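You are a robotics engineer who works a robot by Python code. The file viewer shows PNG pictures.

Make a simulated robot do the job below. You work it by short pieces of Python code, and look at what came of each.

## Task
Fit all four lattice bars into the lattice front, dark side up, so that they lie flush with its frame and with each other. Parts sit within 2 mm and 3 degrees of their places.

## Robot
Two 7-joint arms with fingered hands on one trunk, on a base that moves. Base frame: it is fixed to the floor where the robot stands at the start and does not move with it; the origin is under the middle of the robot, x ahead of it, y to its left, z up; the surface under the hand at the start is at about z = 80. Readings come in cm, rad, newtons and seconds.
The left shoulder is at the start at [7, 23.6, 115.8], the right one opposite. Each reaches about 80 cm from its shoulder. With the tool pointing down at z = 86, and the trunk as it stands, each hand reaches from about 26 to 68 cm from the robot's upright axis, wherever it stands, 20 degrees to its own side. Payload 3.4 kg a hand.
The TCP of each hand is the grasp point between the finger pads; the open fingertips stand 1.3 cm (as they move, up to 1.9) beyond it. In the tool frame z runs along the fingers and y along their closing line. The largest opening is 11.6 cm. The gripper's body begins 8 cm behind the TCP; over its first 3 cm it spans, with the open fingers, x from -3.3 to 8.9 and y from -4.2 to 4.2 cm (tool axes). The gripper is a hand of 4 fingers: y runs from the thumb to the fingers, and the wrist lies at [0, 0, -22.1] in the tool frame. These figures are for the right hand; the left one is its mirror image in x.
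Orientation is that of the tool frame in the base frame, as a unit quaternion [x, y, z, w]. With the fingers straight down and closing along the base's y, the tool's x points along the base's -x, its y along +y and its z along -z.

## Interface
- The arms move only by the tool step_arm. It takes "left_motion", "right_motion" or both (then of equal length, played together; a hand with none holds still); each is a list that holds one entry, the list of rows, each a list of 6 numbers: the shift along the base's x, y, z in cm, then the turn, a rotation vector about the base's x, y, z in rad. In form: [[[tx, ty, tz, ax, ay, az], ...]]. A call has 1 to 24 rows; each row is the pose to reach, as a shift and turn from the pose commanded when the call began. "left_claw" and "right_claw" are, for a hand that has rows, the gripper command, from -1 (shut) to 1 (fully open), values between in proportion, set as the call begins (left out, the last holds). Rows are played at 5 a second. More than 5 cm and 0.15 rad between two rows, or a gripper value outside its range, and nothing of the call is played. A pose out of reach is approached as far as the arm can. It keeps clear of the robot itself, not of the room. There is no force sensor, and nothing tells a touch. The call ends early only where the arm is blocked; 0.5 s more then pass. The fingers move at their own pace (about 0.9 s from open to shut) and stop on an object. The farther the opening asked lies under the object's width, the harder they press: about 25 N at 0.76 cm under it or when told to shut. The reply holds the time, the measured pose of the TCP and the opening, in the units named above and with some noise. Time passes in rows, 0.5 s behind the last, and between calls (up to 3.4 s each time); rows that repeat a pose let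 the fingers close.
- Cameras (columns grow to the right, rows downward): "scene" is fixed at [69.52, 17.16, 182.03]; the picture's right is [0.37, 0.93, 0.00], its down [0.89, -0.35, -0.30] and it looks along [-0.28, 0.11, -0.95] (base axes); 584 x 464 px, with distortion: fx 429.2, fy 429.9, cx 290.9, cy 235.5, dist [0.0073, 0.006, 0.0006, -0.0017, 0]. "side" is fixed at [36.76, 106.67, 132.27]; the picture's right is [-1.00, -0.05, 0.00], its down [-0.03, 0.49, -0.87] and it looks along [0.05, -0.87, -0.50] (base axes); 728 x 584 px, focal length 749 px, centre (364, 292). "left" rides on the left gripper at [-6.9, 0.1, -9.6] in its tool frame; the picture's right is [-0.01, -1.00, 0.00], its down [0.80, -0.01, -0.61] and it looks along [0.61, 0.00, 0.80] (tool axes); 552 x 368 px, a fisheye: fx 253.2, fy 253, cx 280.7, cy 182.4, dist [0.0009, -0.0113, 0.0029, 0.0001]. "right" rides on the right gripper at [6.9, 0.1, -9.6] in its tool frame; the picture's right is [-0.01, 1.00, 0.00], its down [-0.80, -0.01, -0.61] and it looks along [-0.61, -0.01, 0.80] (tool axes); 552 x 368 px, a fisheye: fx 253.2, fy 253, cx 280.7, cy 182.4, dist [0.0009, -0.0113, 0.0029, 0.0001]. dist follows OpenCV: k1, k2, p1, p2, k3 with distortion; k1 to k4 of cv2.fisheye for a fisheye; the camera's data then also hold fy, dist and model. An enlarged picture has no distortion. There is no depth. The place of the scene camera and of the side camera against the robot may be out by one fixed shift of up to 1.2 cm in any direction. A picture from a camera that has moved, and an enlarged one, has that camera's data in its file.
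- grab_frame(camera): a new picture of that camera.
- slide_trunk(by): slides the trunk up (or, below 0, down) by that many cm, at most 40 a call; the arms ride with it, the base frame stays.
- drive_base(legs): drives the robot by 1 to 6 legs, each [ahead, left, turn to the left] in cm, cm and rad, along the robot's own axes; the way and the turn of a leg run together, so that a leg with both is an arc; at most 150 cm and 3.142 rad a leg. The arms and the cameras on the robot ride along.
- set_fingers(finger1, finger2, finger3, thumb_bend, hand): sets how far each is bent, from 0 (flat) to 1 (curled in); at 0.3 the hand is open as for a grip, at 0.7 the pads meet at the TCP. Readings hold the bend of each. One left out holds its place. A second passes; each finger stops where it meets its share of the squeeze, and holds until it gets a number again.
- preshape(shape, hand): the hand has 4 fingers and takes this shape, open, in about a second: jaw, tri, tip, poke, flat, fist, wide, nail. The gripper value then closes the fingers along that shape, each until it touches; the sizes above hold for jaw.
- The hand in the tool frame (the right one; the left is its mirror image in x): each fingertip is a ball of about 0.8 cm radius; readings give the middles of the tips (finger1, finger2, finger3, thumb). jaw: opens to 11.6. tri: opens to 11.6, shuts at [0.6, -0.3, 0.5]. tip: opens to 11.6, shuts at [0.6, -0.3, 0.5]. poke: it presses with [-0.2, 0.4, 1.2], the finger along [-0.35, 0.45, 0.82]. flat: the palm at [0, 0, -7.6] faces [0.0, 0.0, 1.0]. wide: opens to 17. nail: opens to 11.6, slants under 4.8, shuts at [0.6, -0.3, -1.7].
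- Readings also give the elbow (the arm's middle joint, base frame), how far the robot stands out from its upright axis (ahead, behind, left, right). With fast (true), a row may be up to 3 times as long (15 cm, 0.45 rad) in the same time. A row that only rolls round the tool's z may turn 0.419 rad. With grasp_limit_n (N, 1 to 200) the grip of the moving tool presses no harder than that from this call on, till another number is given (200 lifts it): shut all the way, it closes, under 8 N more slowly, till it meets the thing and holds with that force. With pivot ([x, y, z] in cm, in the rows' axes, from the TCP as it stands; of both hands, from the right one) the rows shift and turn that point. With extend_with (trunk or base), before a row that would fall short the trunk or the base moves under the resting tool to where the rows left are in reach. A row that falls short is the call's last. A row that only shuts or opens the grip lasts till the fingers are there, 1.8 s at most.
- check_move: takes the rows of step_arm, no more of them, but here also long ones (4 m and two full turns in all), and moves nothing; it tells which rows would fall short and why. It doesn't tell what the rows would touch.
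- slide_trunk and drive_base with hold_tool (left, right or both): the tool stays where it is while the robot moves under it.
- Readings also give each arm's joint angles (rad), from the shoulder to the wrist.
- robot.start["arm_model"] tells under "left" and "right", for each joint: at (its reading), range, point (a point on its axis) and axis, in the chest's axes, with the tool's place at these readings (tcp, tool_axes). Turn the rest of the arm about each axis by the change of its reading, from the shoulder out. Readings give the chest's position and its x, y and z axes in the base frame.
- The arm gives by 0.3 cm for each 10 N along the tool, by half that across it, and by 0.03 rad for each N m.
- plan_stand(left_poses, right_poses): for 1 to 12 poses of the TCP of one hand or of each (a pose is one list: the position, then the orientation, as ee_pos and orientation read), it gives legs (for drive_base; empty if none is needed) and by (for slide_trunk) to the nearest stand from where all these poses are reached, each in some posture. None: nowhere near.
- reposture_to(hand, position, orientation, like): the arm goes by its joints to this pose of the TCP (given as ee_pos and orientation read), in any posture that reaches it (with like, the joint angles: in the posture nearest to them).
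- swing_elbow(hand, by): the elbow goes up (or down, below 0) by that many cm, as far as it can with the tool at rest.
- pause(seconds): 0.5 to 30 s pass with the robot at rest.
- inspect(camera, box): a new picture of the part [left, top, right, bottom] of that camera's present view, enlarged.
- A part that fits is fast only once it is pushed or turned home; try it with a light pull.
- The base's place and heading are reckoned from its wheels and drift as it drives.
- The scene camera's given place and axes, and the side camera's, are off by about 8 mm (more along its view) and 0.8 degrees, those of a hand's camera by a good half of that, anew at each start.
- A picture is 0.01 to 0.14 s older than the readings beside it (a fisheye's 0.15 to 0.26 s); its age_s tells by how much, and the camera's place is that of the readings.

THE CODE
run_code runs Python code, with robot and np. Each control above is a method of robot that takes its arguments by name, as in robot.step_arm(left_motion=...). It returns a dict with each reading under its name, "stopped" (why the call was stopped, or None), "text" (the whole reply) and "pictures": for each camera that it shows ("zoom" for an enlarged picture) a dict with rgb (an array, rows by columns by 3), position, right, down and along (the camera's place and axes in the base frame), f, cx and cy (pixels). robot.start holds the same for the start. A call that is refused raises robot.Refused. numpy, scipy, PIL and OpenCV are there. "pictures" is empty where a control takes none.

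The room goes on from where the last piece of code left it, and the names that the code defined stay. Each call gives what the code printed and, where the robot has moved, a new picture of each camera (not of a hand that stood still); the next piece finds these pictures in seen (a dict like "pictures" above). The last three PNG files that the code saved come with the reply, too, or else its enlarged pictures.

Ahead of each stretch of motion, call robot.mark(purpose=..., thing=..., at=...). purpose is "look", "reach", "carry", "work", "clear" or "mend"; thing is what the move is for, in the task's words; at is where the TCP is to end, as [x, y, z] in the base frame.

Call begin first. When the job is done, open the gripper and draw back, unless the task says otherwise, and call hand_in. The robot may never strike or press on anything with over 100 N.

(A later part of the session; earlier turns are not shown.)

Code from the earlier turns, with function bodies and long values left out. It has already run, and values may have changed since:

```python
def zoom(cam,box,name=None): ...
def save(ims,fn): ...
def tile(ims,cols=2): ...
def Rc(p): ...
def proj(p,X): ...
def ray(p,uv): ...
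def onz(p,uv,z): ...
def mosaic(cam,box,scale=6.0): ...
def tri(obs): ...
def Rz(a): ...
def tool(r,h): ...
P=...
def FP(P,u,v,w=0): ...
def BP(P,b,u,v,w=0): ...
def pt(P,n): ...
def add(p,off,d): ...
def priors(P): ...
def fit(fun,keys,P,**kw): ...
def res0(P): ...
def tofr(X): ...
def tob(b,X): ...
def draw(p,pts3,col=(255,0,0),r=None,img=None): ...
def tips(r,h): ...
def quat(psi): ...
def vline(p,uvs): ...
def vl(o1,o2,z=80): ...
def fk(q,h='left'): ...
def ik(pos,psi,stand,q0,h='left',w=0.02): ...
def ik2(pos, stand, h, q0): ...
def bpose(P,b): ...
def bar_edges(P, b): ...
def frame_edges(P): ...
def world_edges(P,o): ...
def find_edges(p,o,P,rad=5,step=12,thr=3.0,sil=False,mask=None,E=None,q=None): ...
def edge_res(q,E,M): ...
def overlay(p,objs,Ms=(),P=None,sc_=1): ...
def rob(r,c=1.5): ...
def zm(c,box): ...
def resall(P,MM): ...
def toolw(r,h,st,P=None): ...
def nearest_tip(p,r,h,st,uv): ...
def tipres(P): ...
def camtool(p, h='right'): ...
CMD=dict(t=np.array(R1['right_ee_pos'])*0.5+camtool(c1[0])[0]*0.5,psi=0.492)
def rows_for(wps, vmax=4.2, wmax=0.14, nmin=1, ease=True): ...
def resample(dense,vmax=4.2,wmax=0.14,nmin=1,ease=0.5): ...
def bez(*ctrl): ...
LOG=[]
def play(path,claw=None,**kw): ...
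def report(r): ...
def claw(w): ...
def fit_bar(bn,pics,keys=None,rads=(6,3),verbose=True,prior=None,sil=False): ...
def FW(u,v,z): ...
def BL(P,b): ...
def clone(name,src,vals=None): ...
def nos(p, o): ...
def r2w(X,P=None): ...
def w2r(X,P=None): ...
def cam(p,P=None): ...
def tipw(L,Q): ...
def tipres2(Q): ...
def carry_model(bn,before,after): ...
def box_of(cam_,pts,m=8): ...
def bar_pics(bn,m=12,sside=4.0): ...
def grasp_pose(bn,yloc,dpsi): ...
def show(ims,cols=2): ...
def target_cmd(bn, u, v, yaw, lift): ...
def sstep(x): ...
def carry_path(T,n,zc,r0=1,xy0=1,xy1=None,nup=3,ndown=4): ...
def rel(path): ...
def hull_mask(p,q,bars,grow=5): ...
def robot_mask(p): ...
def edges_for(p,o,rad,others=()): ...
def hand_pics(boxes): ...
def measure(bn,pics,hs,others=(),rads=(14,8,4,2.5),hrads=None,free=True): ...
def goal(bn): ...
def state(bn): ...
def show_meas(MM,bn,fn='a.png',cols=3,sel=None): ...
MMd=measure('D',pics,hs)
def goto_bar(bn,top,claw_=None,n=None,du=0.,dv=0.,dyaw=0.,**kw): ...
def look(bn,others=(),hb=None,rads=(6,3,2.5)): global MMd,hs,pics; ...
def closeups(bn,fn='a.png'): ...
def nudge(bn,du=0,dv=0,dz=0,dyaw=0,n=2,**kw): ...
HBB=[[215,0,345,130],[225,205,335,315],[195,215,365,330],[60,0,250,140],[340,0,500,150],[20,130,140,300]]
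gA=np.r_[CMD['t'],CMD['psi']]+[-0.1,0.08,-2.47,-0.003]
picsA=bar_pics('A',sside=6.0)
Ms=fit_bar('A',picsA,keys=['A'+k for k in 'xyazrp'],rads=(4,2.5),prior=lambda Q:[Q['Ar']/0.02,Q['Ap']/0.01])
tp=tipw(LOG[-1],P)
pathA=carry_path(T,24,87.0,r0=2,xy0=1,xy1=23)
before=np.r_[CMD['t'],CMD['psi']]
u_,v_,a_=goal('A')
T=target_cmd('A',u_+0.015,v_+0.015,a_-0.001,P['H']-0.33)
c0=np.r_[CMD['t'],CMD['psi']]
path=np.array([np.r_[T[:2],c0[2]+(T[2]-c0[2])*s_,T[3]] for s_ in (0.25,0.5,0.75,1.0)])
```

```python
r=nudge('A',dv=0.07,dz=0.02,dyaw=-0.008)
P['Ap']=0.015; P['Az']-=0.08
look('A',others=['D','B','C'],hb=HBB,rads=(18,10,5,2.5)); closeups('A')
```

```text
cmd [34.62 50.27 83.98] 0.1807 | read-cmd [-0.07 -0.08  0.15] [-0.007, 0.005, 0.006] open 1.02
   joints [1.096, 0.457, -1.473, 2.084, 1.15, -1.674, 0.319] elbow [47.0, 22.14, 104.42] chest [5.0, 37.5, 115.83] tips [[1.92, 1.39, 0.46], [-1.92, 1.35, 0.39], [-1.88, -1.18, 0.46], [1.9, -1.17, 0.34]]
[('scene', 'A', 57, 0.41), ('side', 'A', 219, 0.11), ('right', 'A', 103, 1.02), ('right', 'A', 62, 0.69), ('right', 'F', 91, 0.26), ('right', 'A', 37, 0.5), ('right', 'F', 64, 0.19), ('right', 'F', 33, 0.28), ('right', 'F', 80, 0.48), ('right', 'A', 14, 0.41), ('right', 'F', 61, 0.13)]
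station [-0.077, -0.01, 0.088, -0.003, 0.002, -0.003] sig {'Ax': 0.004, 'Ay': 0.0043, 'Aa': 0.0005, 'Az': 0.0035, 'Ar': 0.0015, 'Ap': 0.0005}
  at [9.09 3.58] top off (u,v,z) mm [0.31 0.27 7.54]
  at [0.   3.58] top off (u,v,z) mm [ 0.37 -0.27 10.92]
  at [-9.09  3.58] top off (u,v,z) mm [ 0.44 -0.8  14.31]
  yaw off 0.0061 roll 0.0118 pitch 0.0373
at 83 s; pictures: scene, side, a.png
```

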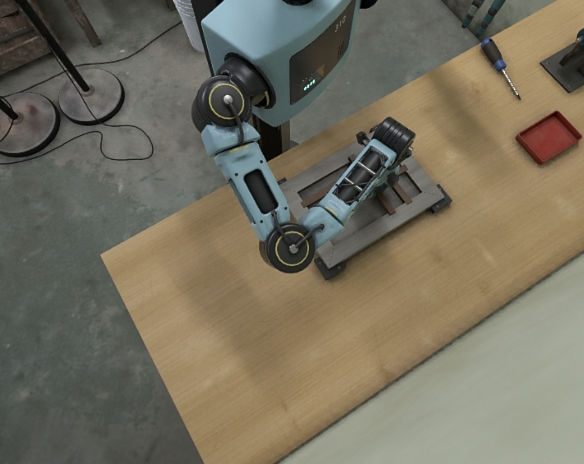

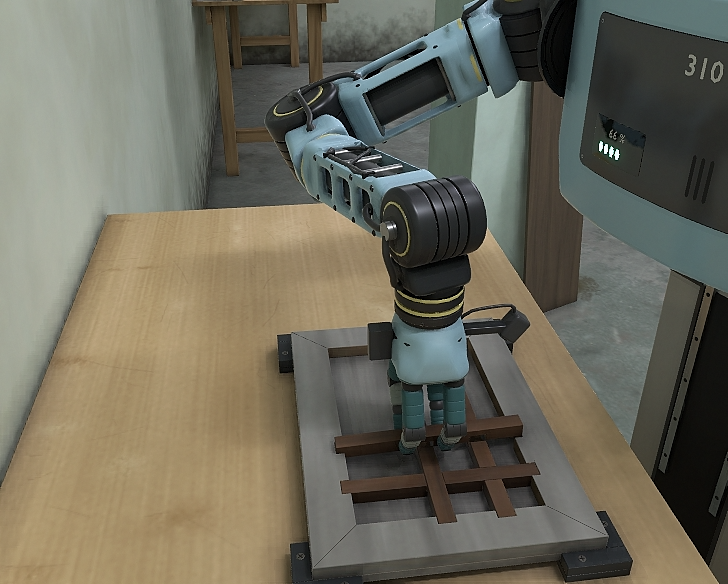

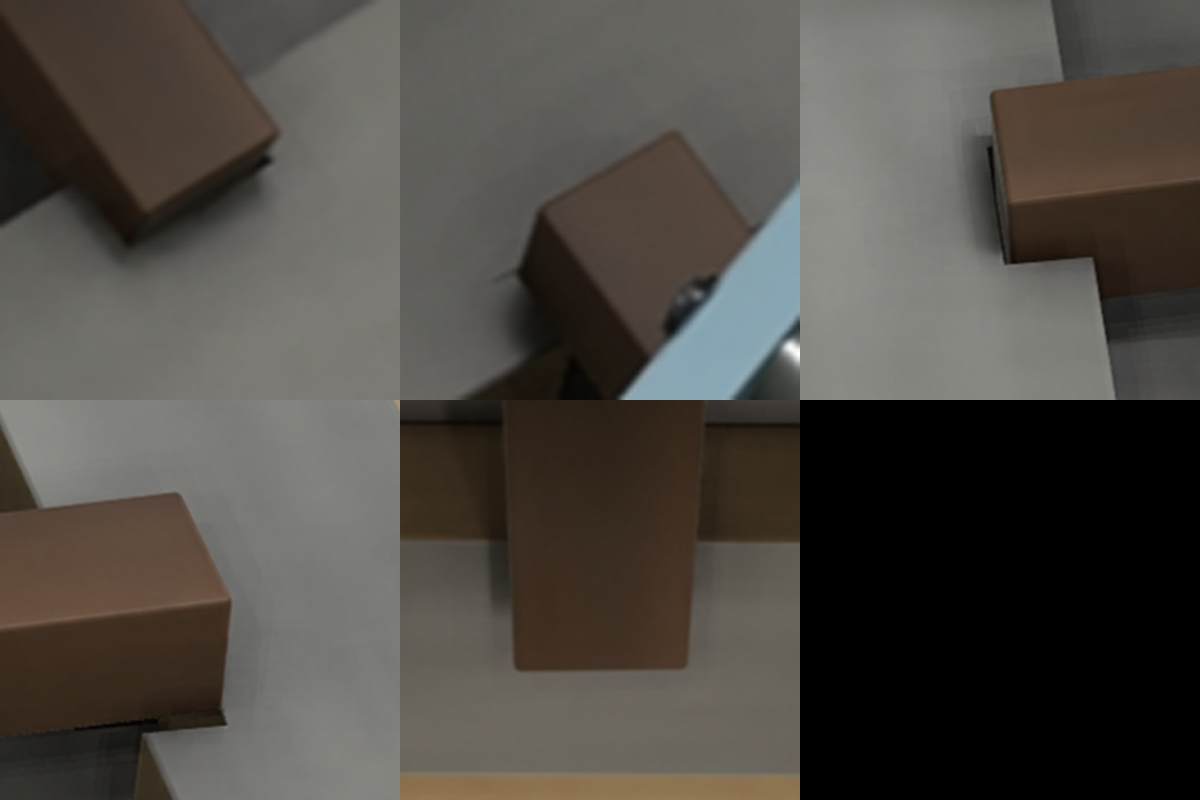

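```python
sv={k:P['A'+k] for k in 'xyazrp'}
r=nudge('A',du=0.02,dv=0.09,dz=-0.10,dyaw=-0.012,n=3)
P.update({'A'+k:v for k,v in sv.items()}); P['Aa']-=0.005; P['Ay']+=0.04; P['Az']-=0.15; P['Ap']=0.025
look('A',others=['D','B','C'],hb=HBB,rads=(20,10,5,2.5)); closeups('A')
```

```text
cmd [34.62 50.37 83.88] 0.1687 | read-cmd [-0.09 -0.04  0.09] [-0.004, 0.004, 0.01] open 1.02
   joints [1.094, 0.452, -1.475, 2.079, 1.143, -1.674, 0.333] elbow [47.27, 22.78, 104.22] chest [5.01, 37.5, 115.83] tips [[1.92, 1.39, 0.46], [-1.92, 1.35, 0.39], [-1.88, -1.18, 0.46], [1.9, -1.17, 0.34]]
[('scene', 'A', 54, 0.33), ('side', 'A', 227, 0.12), ('right', 'A', 103, 1.15), ('right', 'A', 54, 0.46), ('right', 'F', 93, 0.09), ('right', 'A', 39, 0.45), ('right', 'F', 63, 0.11), ('right', 'F', 31, 0.45), ('right', 'F', 70, 0.51), ('right', 'A', 17, 0.54), ('right', 'F', 62, 0.13)]
station [-0.215, 0.03, 0.062, -0.001, 0.002, -0.004] sig {'Ax': 0.0028, 'Ay': 0.0041, 'Aa': 0.0005, 'Az': 0.0035, 'Ar': 0.0015, 'Ap': 0.0005}
  at [9.09 3.58] top off (u,v,z) mm [0.08 0.64 8.02]
  at [0.   3.58] top off (u,v,z) mm [0.09 0.7  9.26]
  at [-9.09  3.58] top off (u,v,z) mm [ 0.09  0.76 10.49]
  yaw off -0.0007 roll 0.0024 pitch 0.0136
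at 84 s; pictures: scene, side, a.png
```

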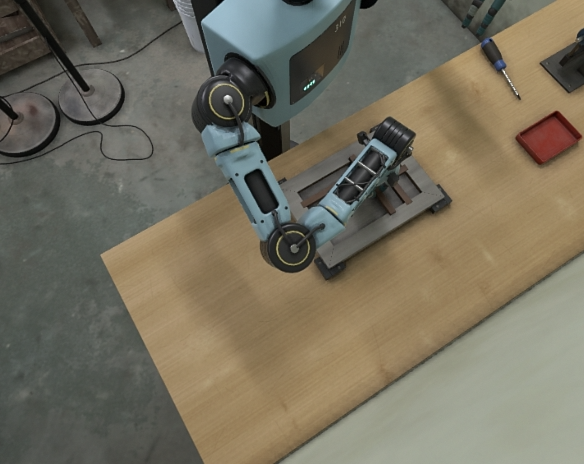

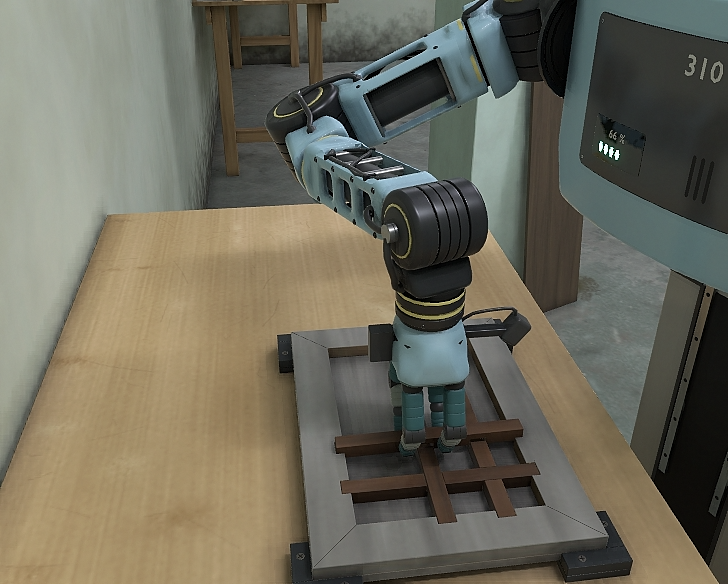

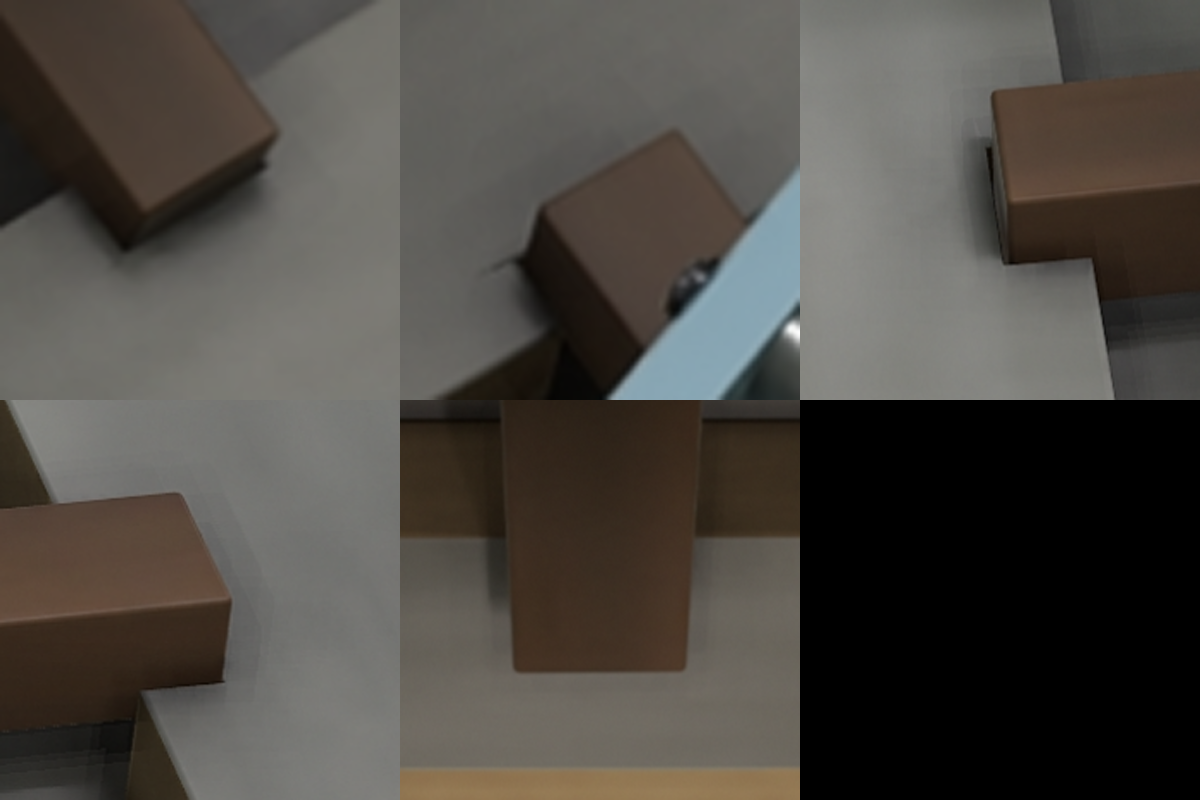

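```python
robot.mark(purpose='work',thing='short lattice bar with two bottom notches: press it home',at=[float(x) for x in CMD['t']-[0,0,1.15]])
c0=np.r_[CMD['t'],CMD['psi']]; dv_=np.r_[Rz(P['fa']-P['dth'])@np.array([0,-0.08,0]),0.008]
path=np.array([c0+dv_+[0,0,-z_,0] for z_ in (0.2,0.52,0.85,1.15)])
r=play(path)
P.update(Az=P['fH']-P['H']+0.02,Ap=0.); P['Ay']-=0.05
look('A',others=['D','B','C'],hb=HBB,rads=(12,6,2.5)); closeups('A')
```

```text
cmd [34.64 50.29 82.73] 0.1767 | read-cmd [-0.07 -0.1   0.4 ] [0.002, 0.0, -0.0] open 1.03
   joints [1.079, 0.459, -1.491, 2.073, 1.115, -1.651, 0.325] elbow [46.95, 22.1, 104.14] chest [4.93, 37.49, 115.85] tips [[1.92, 1.39, 0.46], [-1.92, 1.35, 0.39], [-1.87, -1.2, 0.41], [1.9, -1.17, 0.34]]
[('scene', 'A', 48, 0.44), ('side', 'A', 205, 0.26), ('right', 'A', 100, 1.01), ('right', 'A', 65, 0.92), ('right', 'F', 93, 0.3), ('right', 'A', 39, 0.67), ('right', 'F', 67, 0.13), ('right', 'F', 15, 0.2), ('right', 'F', 67, 0.6), ('right', 'A', 17, 0.41), ('right', 'F', 68, 0.18)]
station [-0.051, 0.015, 0.014, 0.003, -0.004, -0.0] sig {'Ax': 0.0042, 'Ay': 0.0051, 'Aa': 0.0007, 'Az': 0.0047, 'Ar': 0.0018, 'Ap': 0.0007}
  at [9.09 3.58] top off (u,v,z) mm [ 0.41 -0.09 -0.03]
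  at [0.   3.58] top off (u,v,z) mm [0.41 0.34 0.31]
  at [-9.09  3.58] top off (u,v,z) mm [0.41 0.78 0.66]
  yaw off -0.0048 roll -0.0011 pitch 0.0038
at 85 s; pictures: scene, right, side, a.png
```

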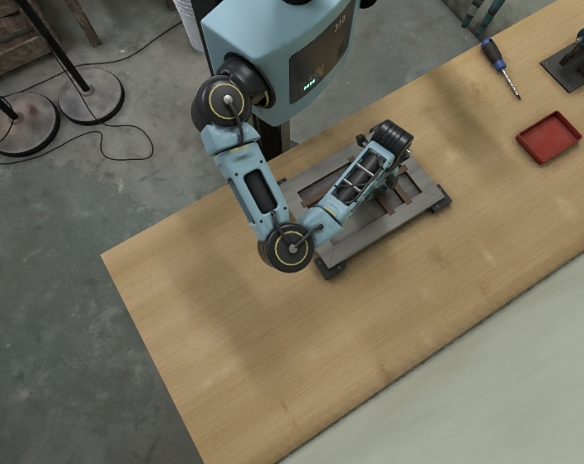

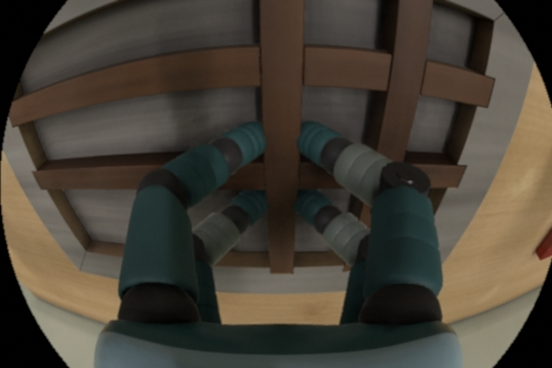

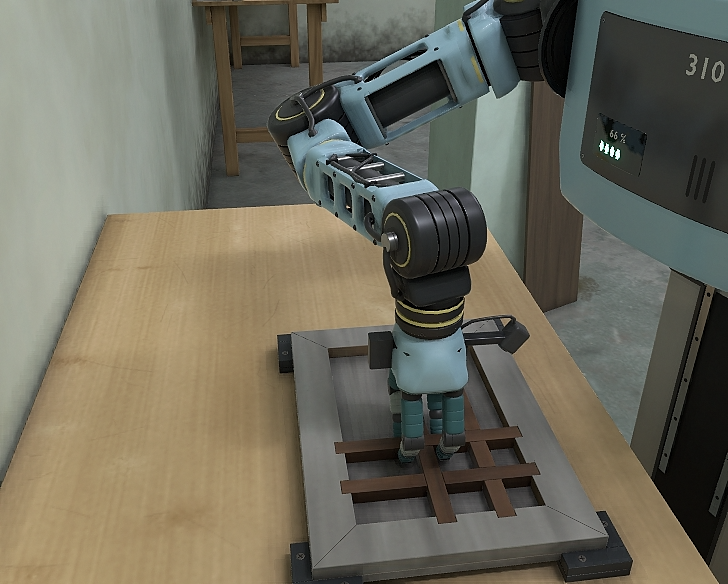

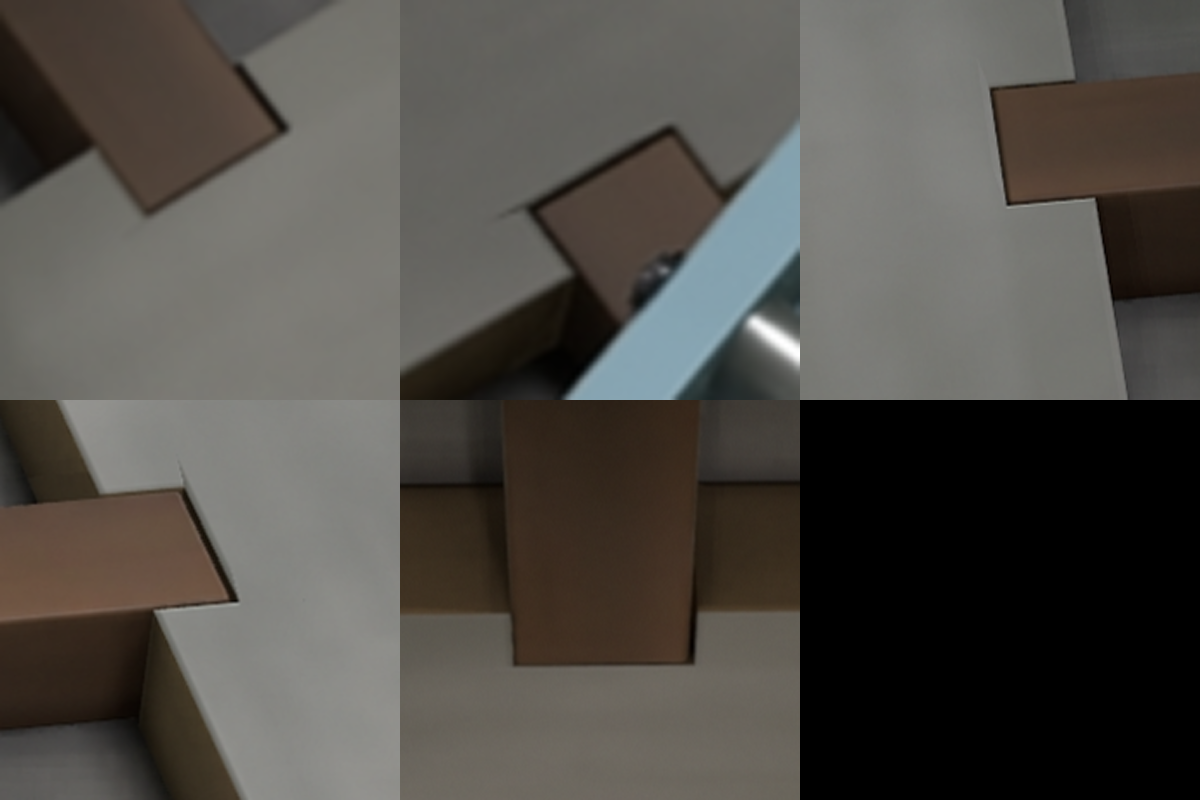

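```python
c0=np.r_[CMD['t'],CMD['psi']]; endp=np.array([52.,18.,97.,c0[3]])
up=np.array([c0+[0,0,0.3,0],c0+[0,0,0.4,0],c0+[0,0,1.6,0],c0+[0,0,3.6,0],c0+[0,0,6.0,0]])
sv=dict(CMD); CMD['t']=up[-1][:3].copy()
p2=resample(bez([c0[0]+6,c0[1]-4,96,c0[3]],endp),vmax=4.6,ease=0.3); CMD.update(sv)
tx=robot.check_move(right_motion=[rel(np.vstack([up,p2]))])['text']; print(len(p2),tx)
if tx.startswith('every'):
    robot.mark(purpose='clear',thing='lattice front',at=[float(x) for x in endp[:3]])
    r=play(up,claw=claw(2.5)); r=play(p2,claw=1.0)
    FS=mosaic('scene',[260,110,460,285]); FD=mosaic('side',[300,320,570,545],scale=6.0)
    for bn in 'DBCA':
        for rad in (4,2.5):
            Ms=[]
            for p in (FS,FD):
                M=edges_for(p,bn,rad); E=bar_edges(P,bn); i=M[:,0].astype(int)
                M=M[(np.abs(E[i,0,2])<1e-6)&(np.abs(E[i,1,2])<1e-6)]; Ms.append((M,cam(p)))
            fit(lambda Q:np.concatenate([rob(edge_res(q,world_edges(Q,bn),M)/0.7) for M,q in Ms]+[[Q[bn+'r']/0.005]]),[bn+k for k in 'xyazrp'],P)
        print(bn); state(bn)
    save(FS['rgb'],'a.png'); save(FD['rgb'],'b.png')
```

```text
11 every row is in reach
right fingertips at the last pose, as now bent (base frame): [[49.8, 19.0, 96.7], [53.6, 19.7, 96.7], [54.0, 17.1, 96.7], [50.4, 16.4, 96.7]]
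cmd [34.64 50.29 88.73] 0.1767 | read-cmd [-0.1  -0.13  0.08] [0.002, 0.002, -0.002] open 2.49
   joints [1.154, 0.443, -1.381, 2.135, 1.25, -1.766, 0.372] elbow [47.35, 23.17, 106.06] chest [5.01, 37.5, 116.01] tips [[1.9, 1.95, 0.46], [-1.93, 2.02, 0.5], [-1.91, -2.01, 0.57], [1.88, -2.09, 0.5]]
cmd [52. 18. 97.] 0.1767 | read-cmd [0.   0.15 0.01] [0.0, 0.0, -0.0] open 11.62
   joints [1.187, 1.794, -1.1, 2.26, 1.696, -1.592, -0.766] elbow [32.78, -5.62, 118.09] chest [5.02, 37.32, 115.56] tips [[1.9, 6.62, 0.47], [-1.91, 6.59, 0.54], [-1.91, -6.63, 0.45], [1.74, -6.6, 0.47]]
D
  at [-4.6  14.09] top off (u,v,z) mm [-0.09 -0.47 -0.69]
  at [-4.6  0. ] top off (u,v,z) mm [-0.22 -0.47 -0.35]
  at [ -4.6  -14.09] top off (u,v,z) mm [-0.35 -0.47 -0.01]
  yaw off -0.0009 roll 0.0196 pitch 0.0024
B
  at [-9.09  8.79] top off (u,v,z) mm [0.02 0.37 0.16]
  at [0.   8.79] top off (u,v,z) mm [0.02 0.24 0.1 ]
  at [9.09 8.79] top off (u,v,z) mm [0.02 0.1  0.04]
  yaw off -0.0015 roll 0.0052 pitch -0.0007
C
  at [ 0.59 14.09] top off (u,v,z) mm [ 0.02 -0.55 -0.82]
  at [0.59 0.  ] top off (u,v,z) mm [-0.1  -0.55 -0.43]
  at [  0.59 -14.09] top off (u,v,z) mm [-0.22 -0.55 -0.03]
  yaw off -0.0008 roll 0.0107 pitch 0.0028
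A
  at [9.09 3.58] top off (u,v,z) mm [ 0.41 -0.09  0.01]
  at [0.   3.58] top off (u,v,z) mm [ 0.41 -0.06  0.01]
  at [-9.09  3.58] top off (u,v,z) mm [ 0.41 -0.02  0.01]
  yaw off -0.0004 roll -0.0 pitch 0.0
at 90 s; pictures: scene, right, side, a.png, b.png
```

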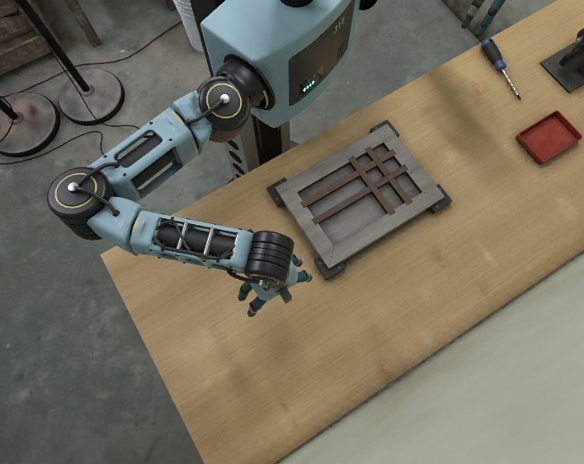

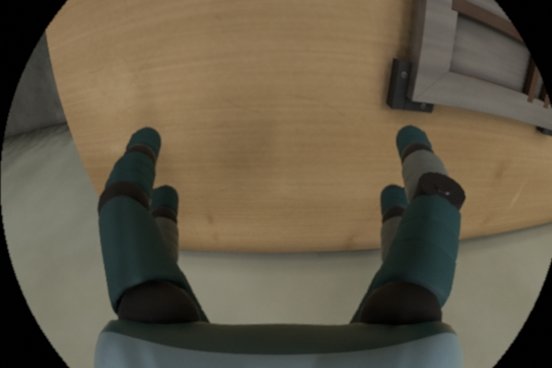

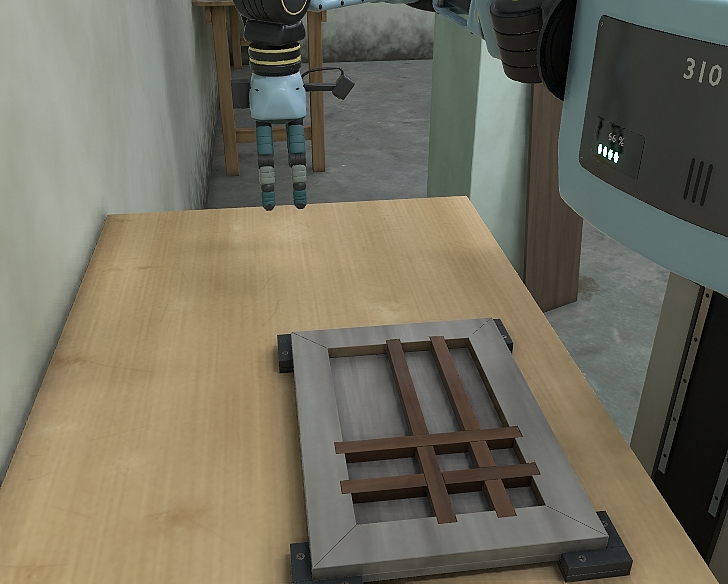

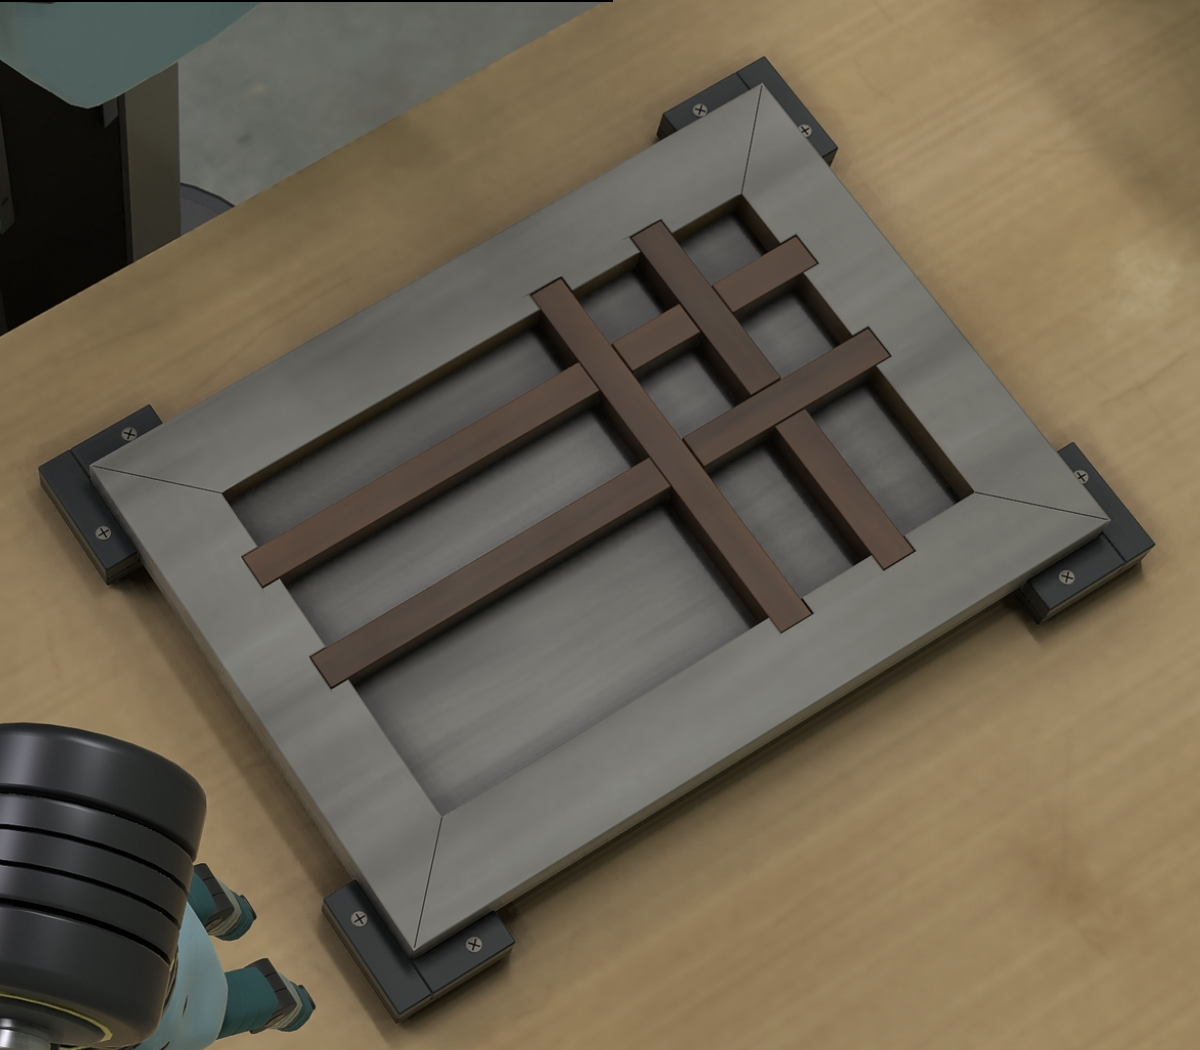

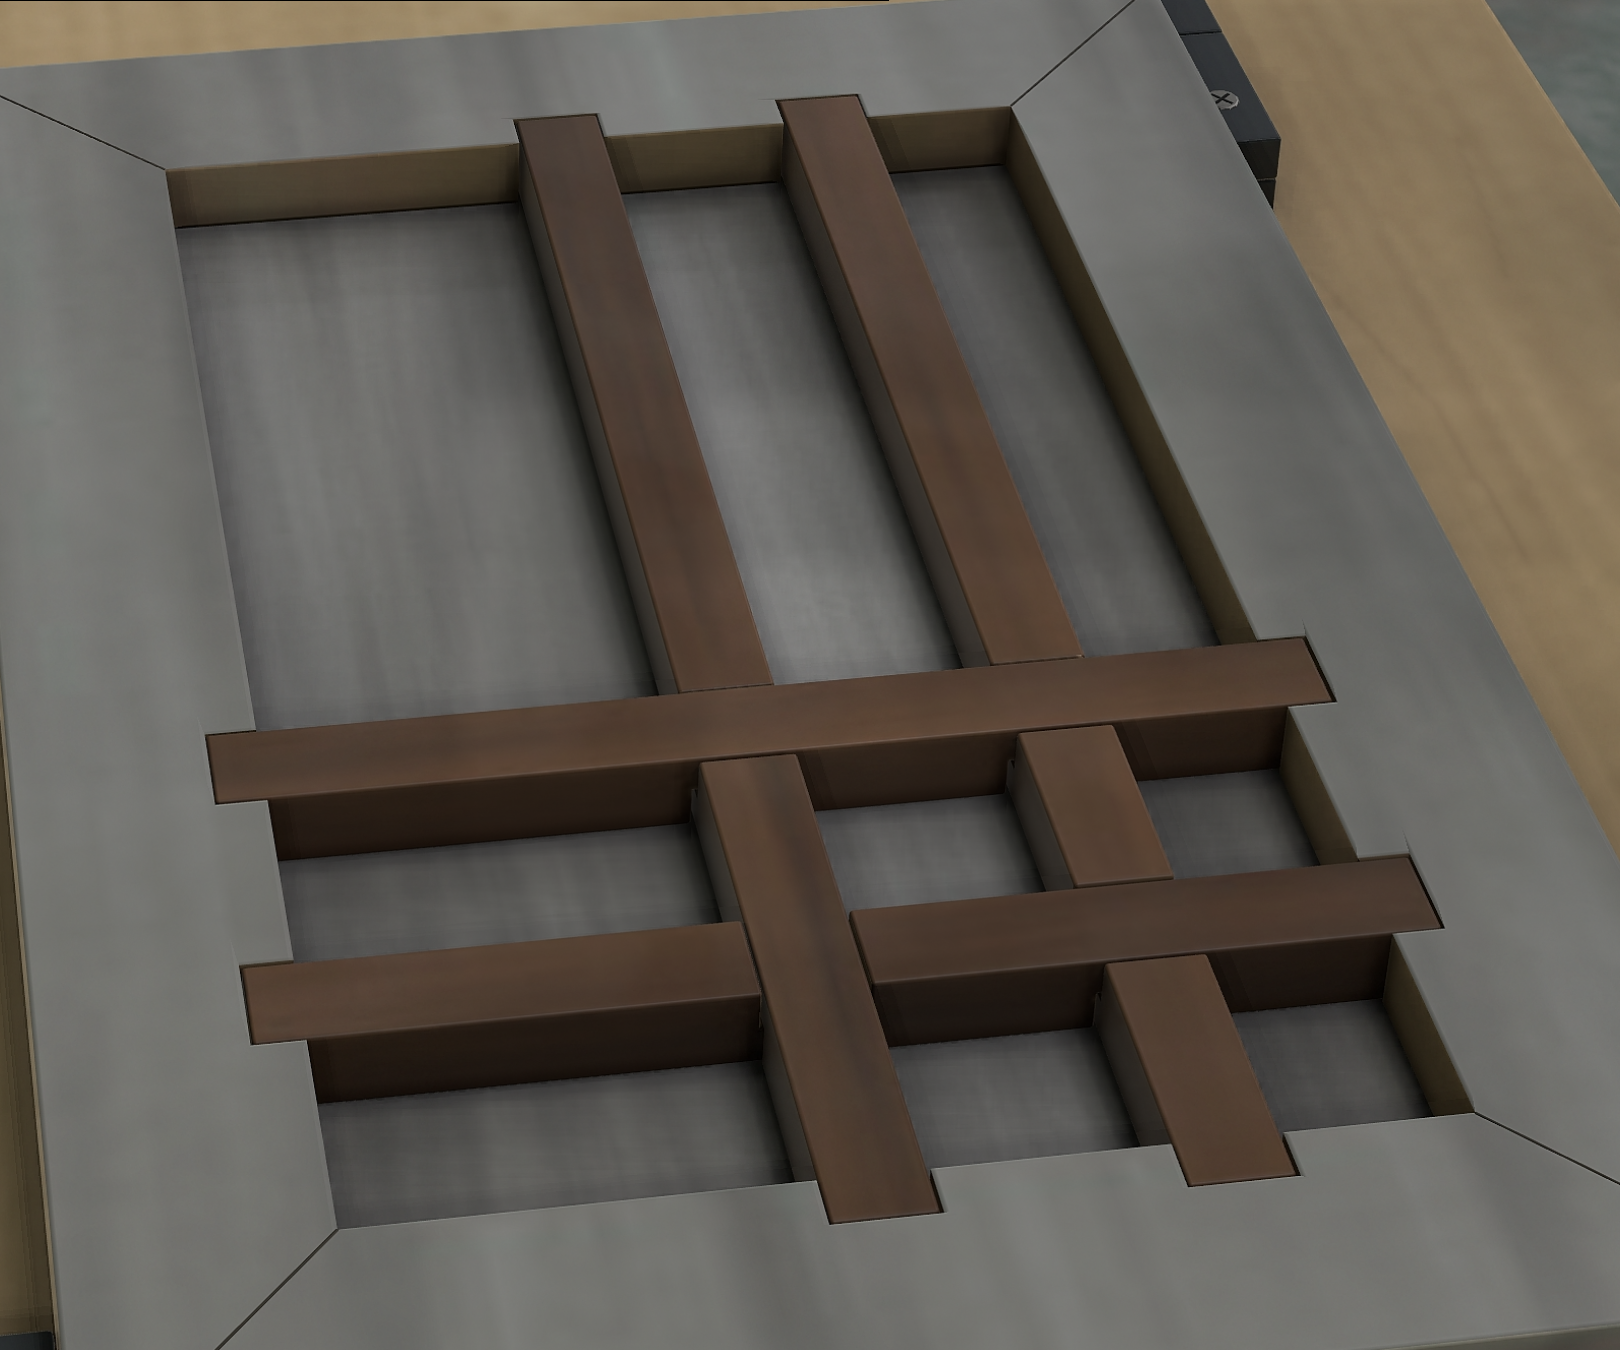

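Request:
hand_in()

```text
Handed in.
```

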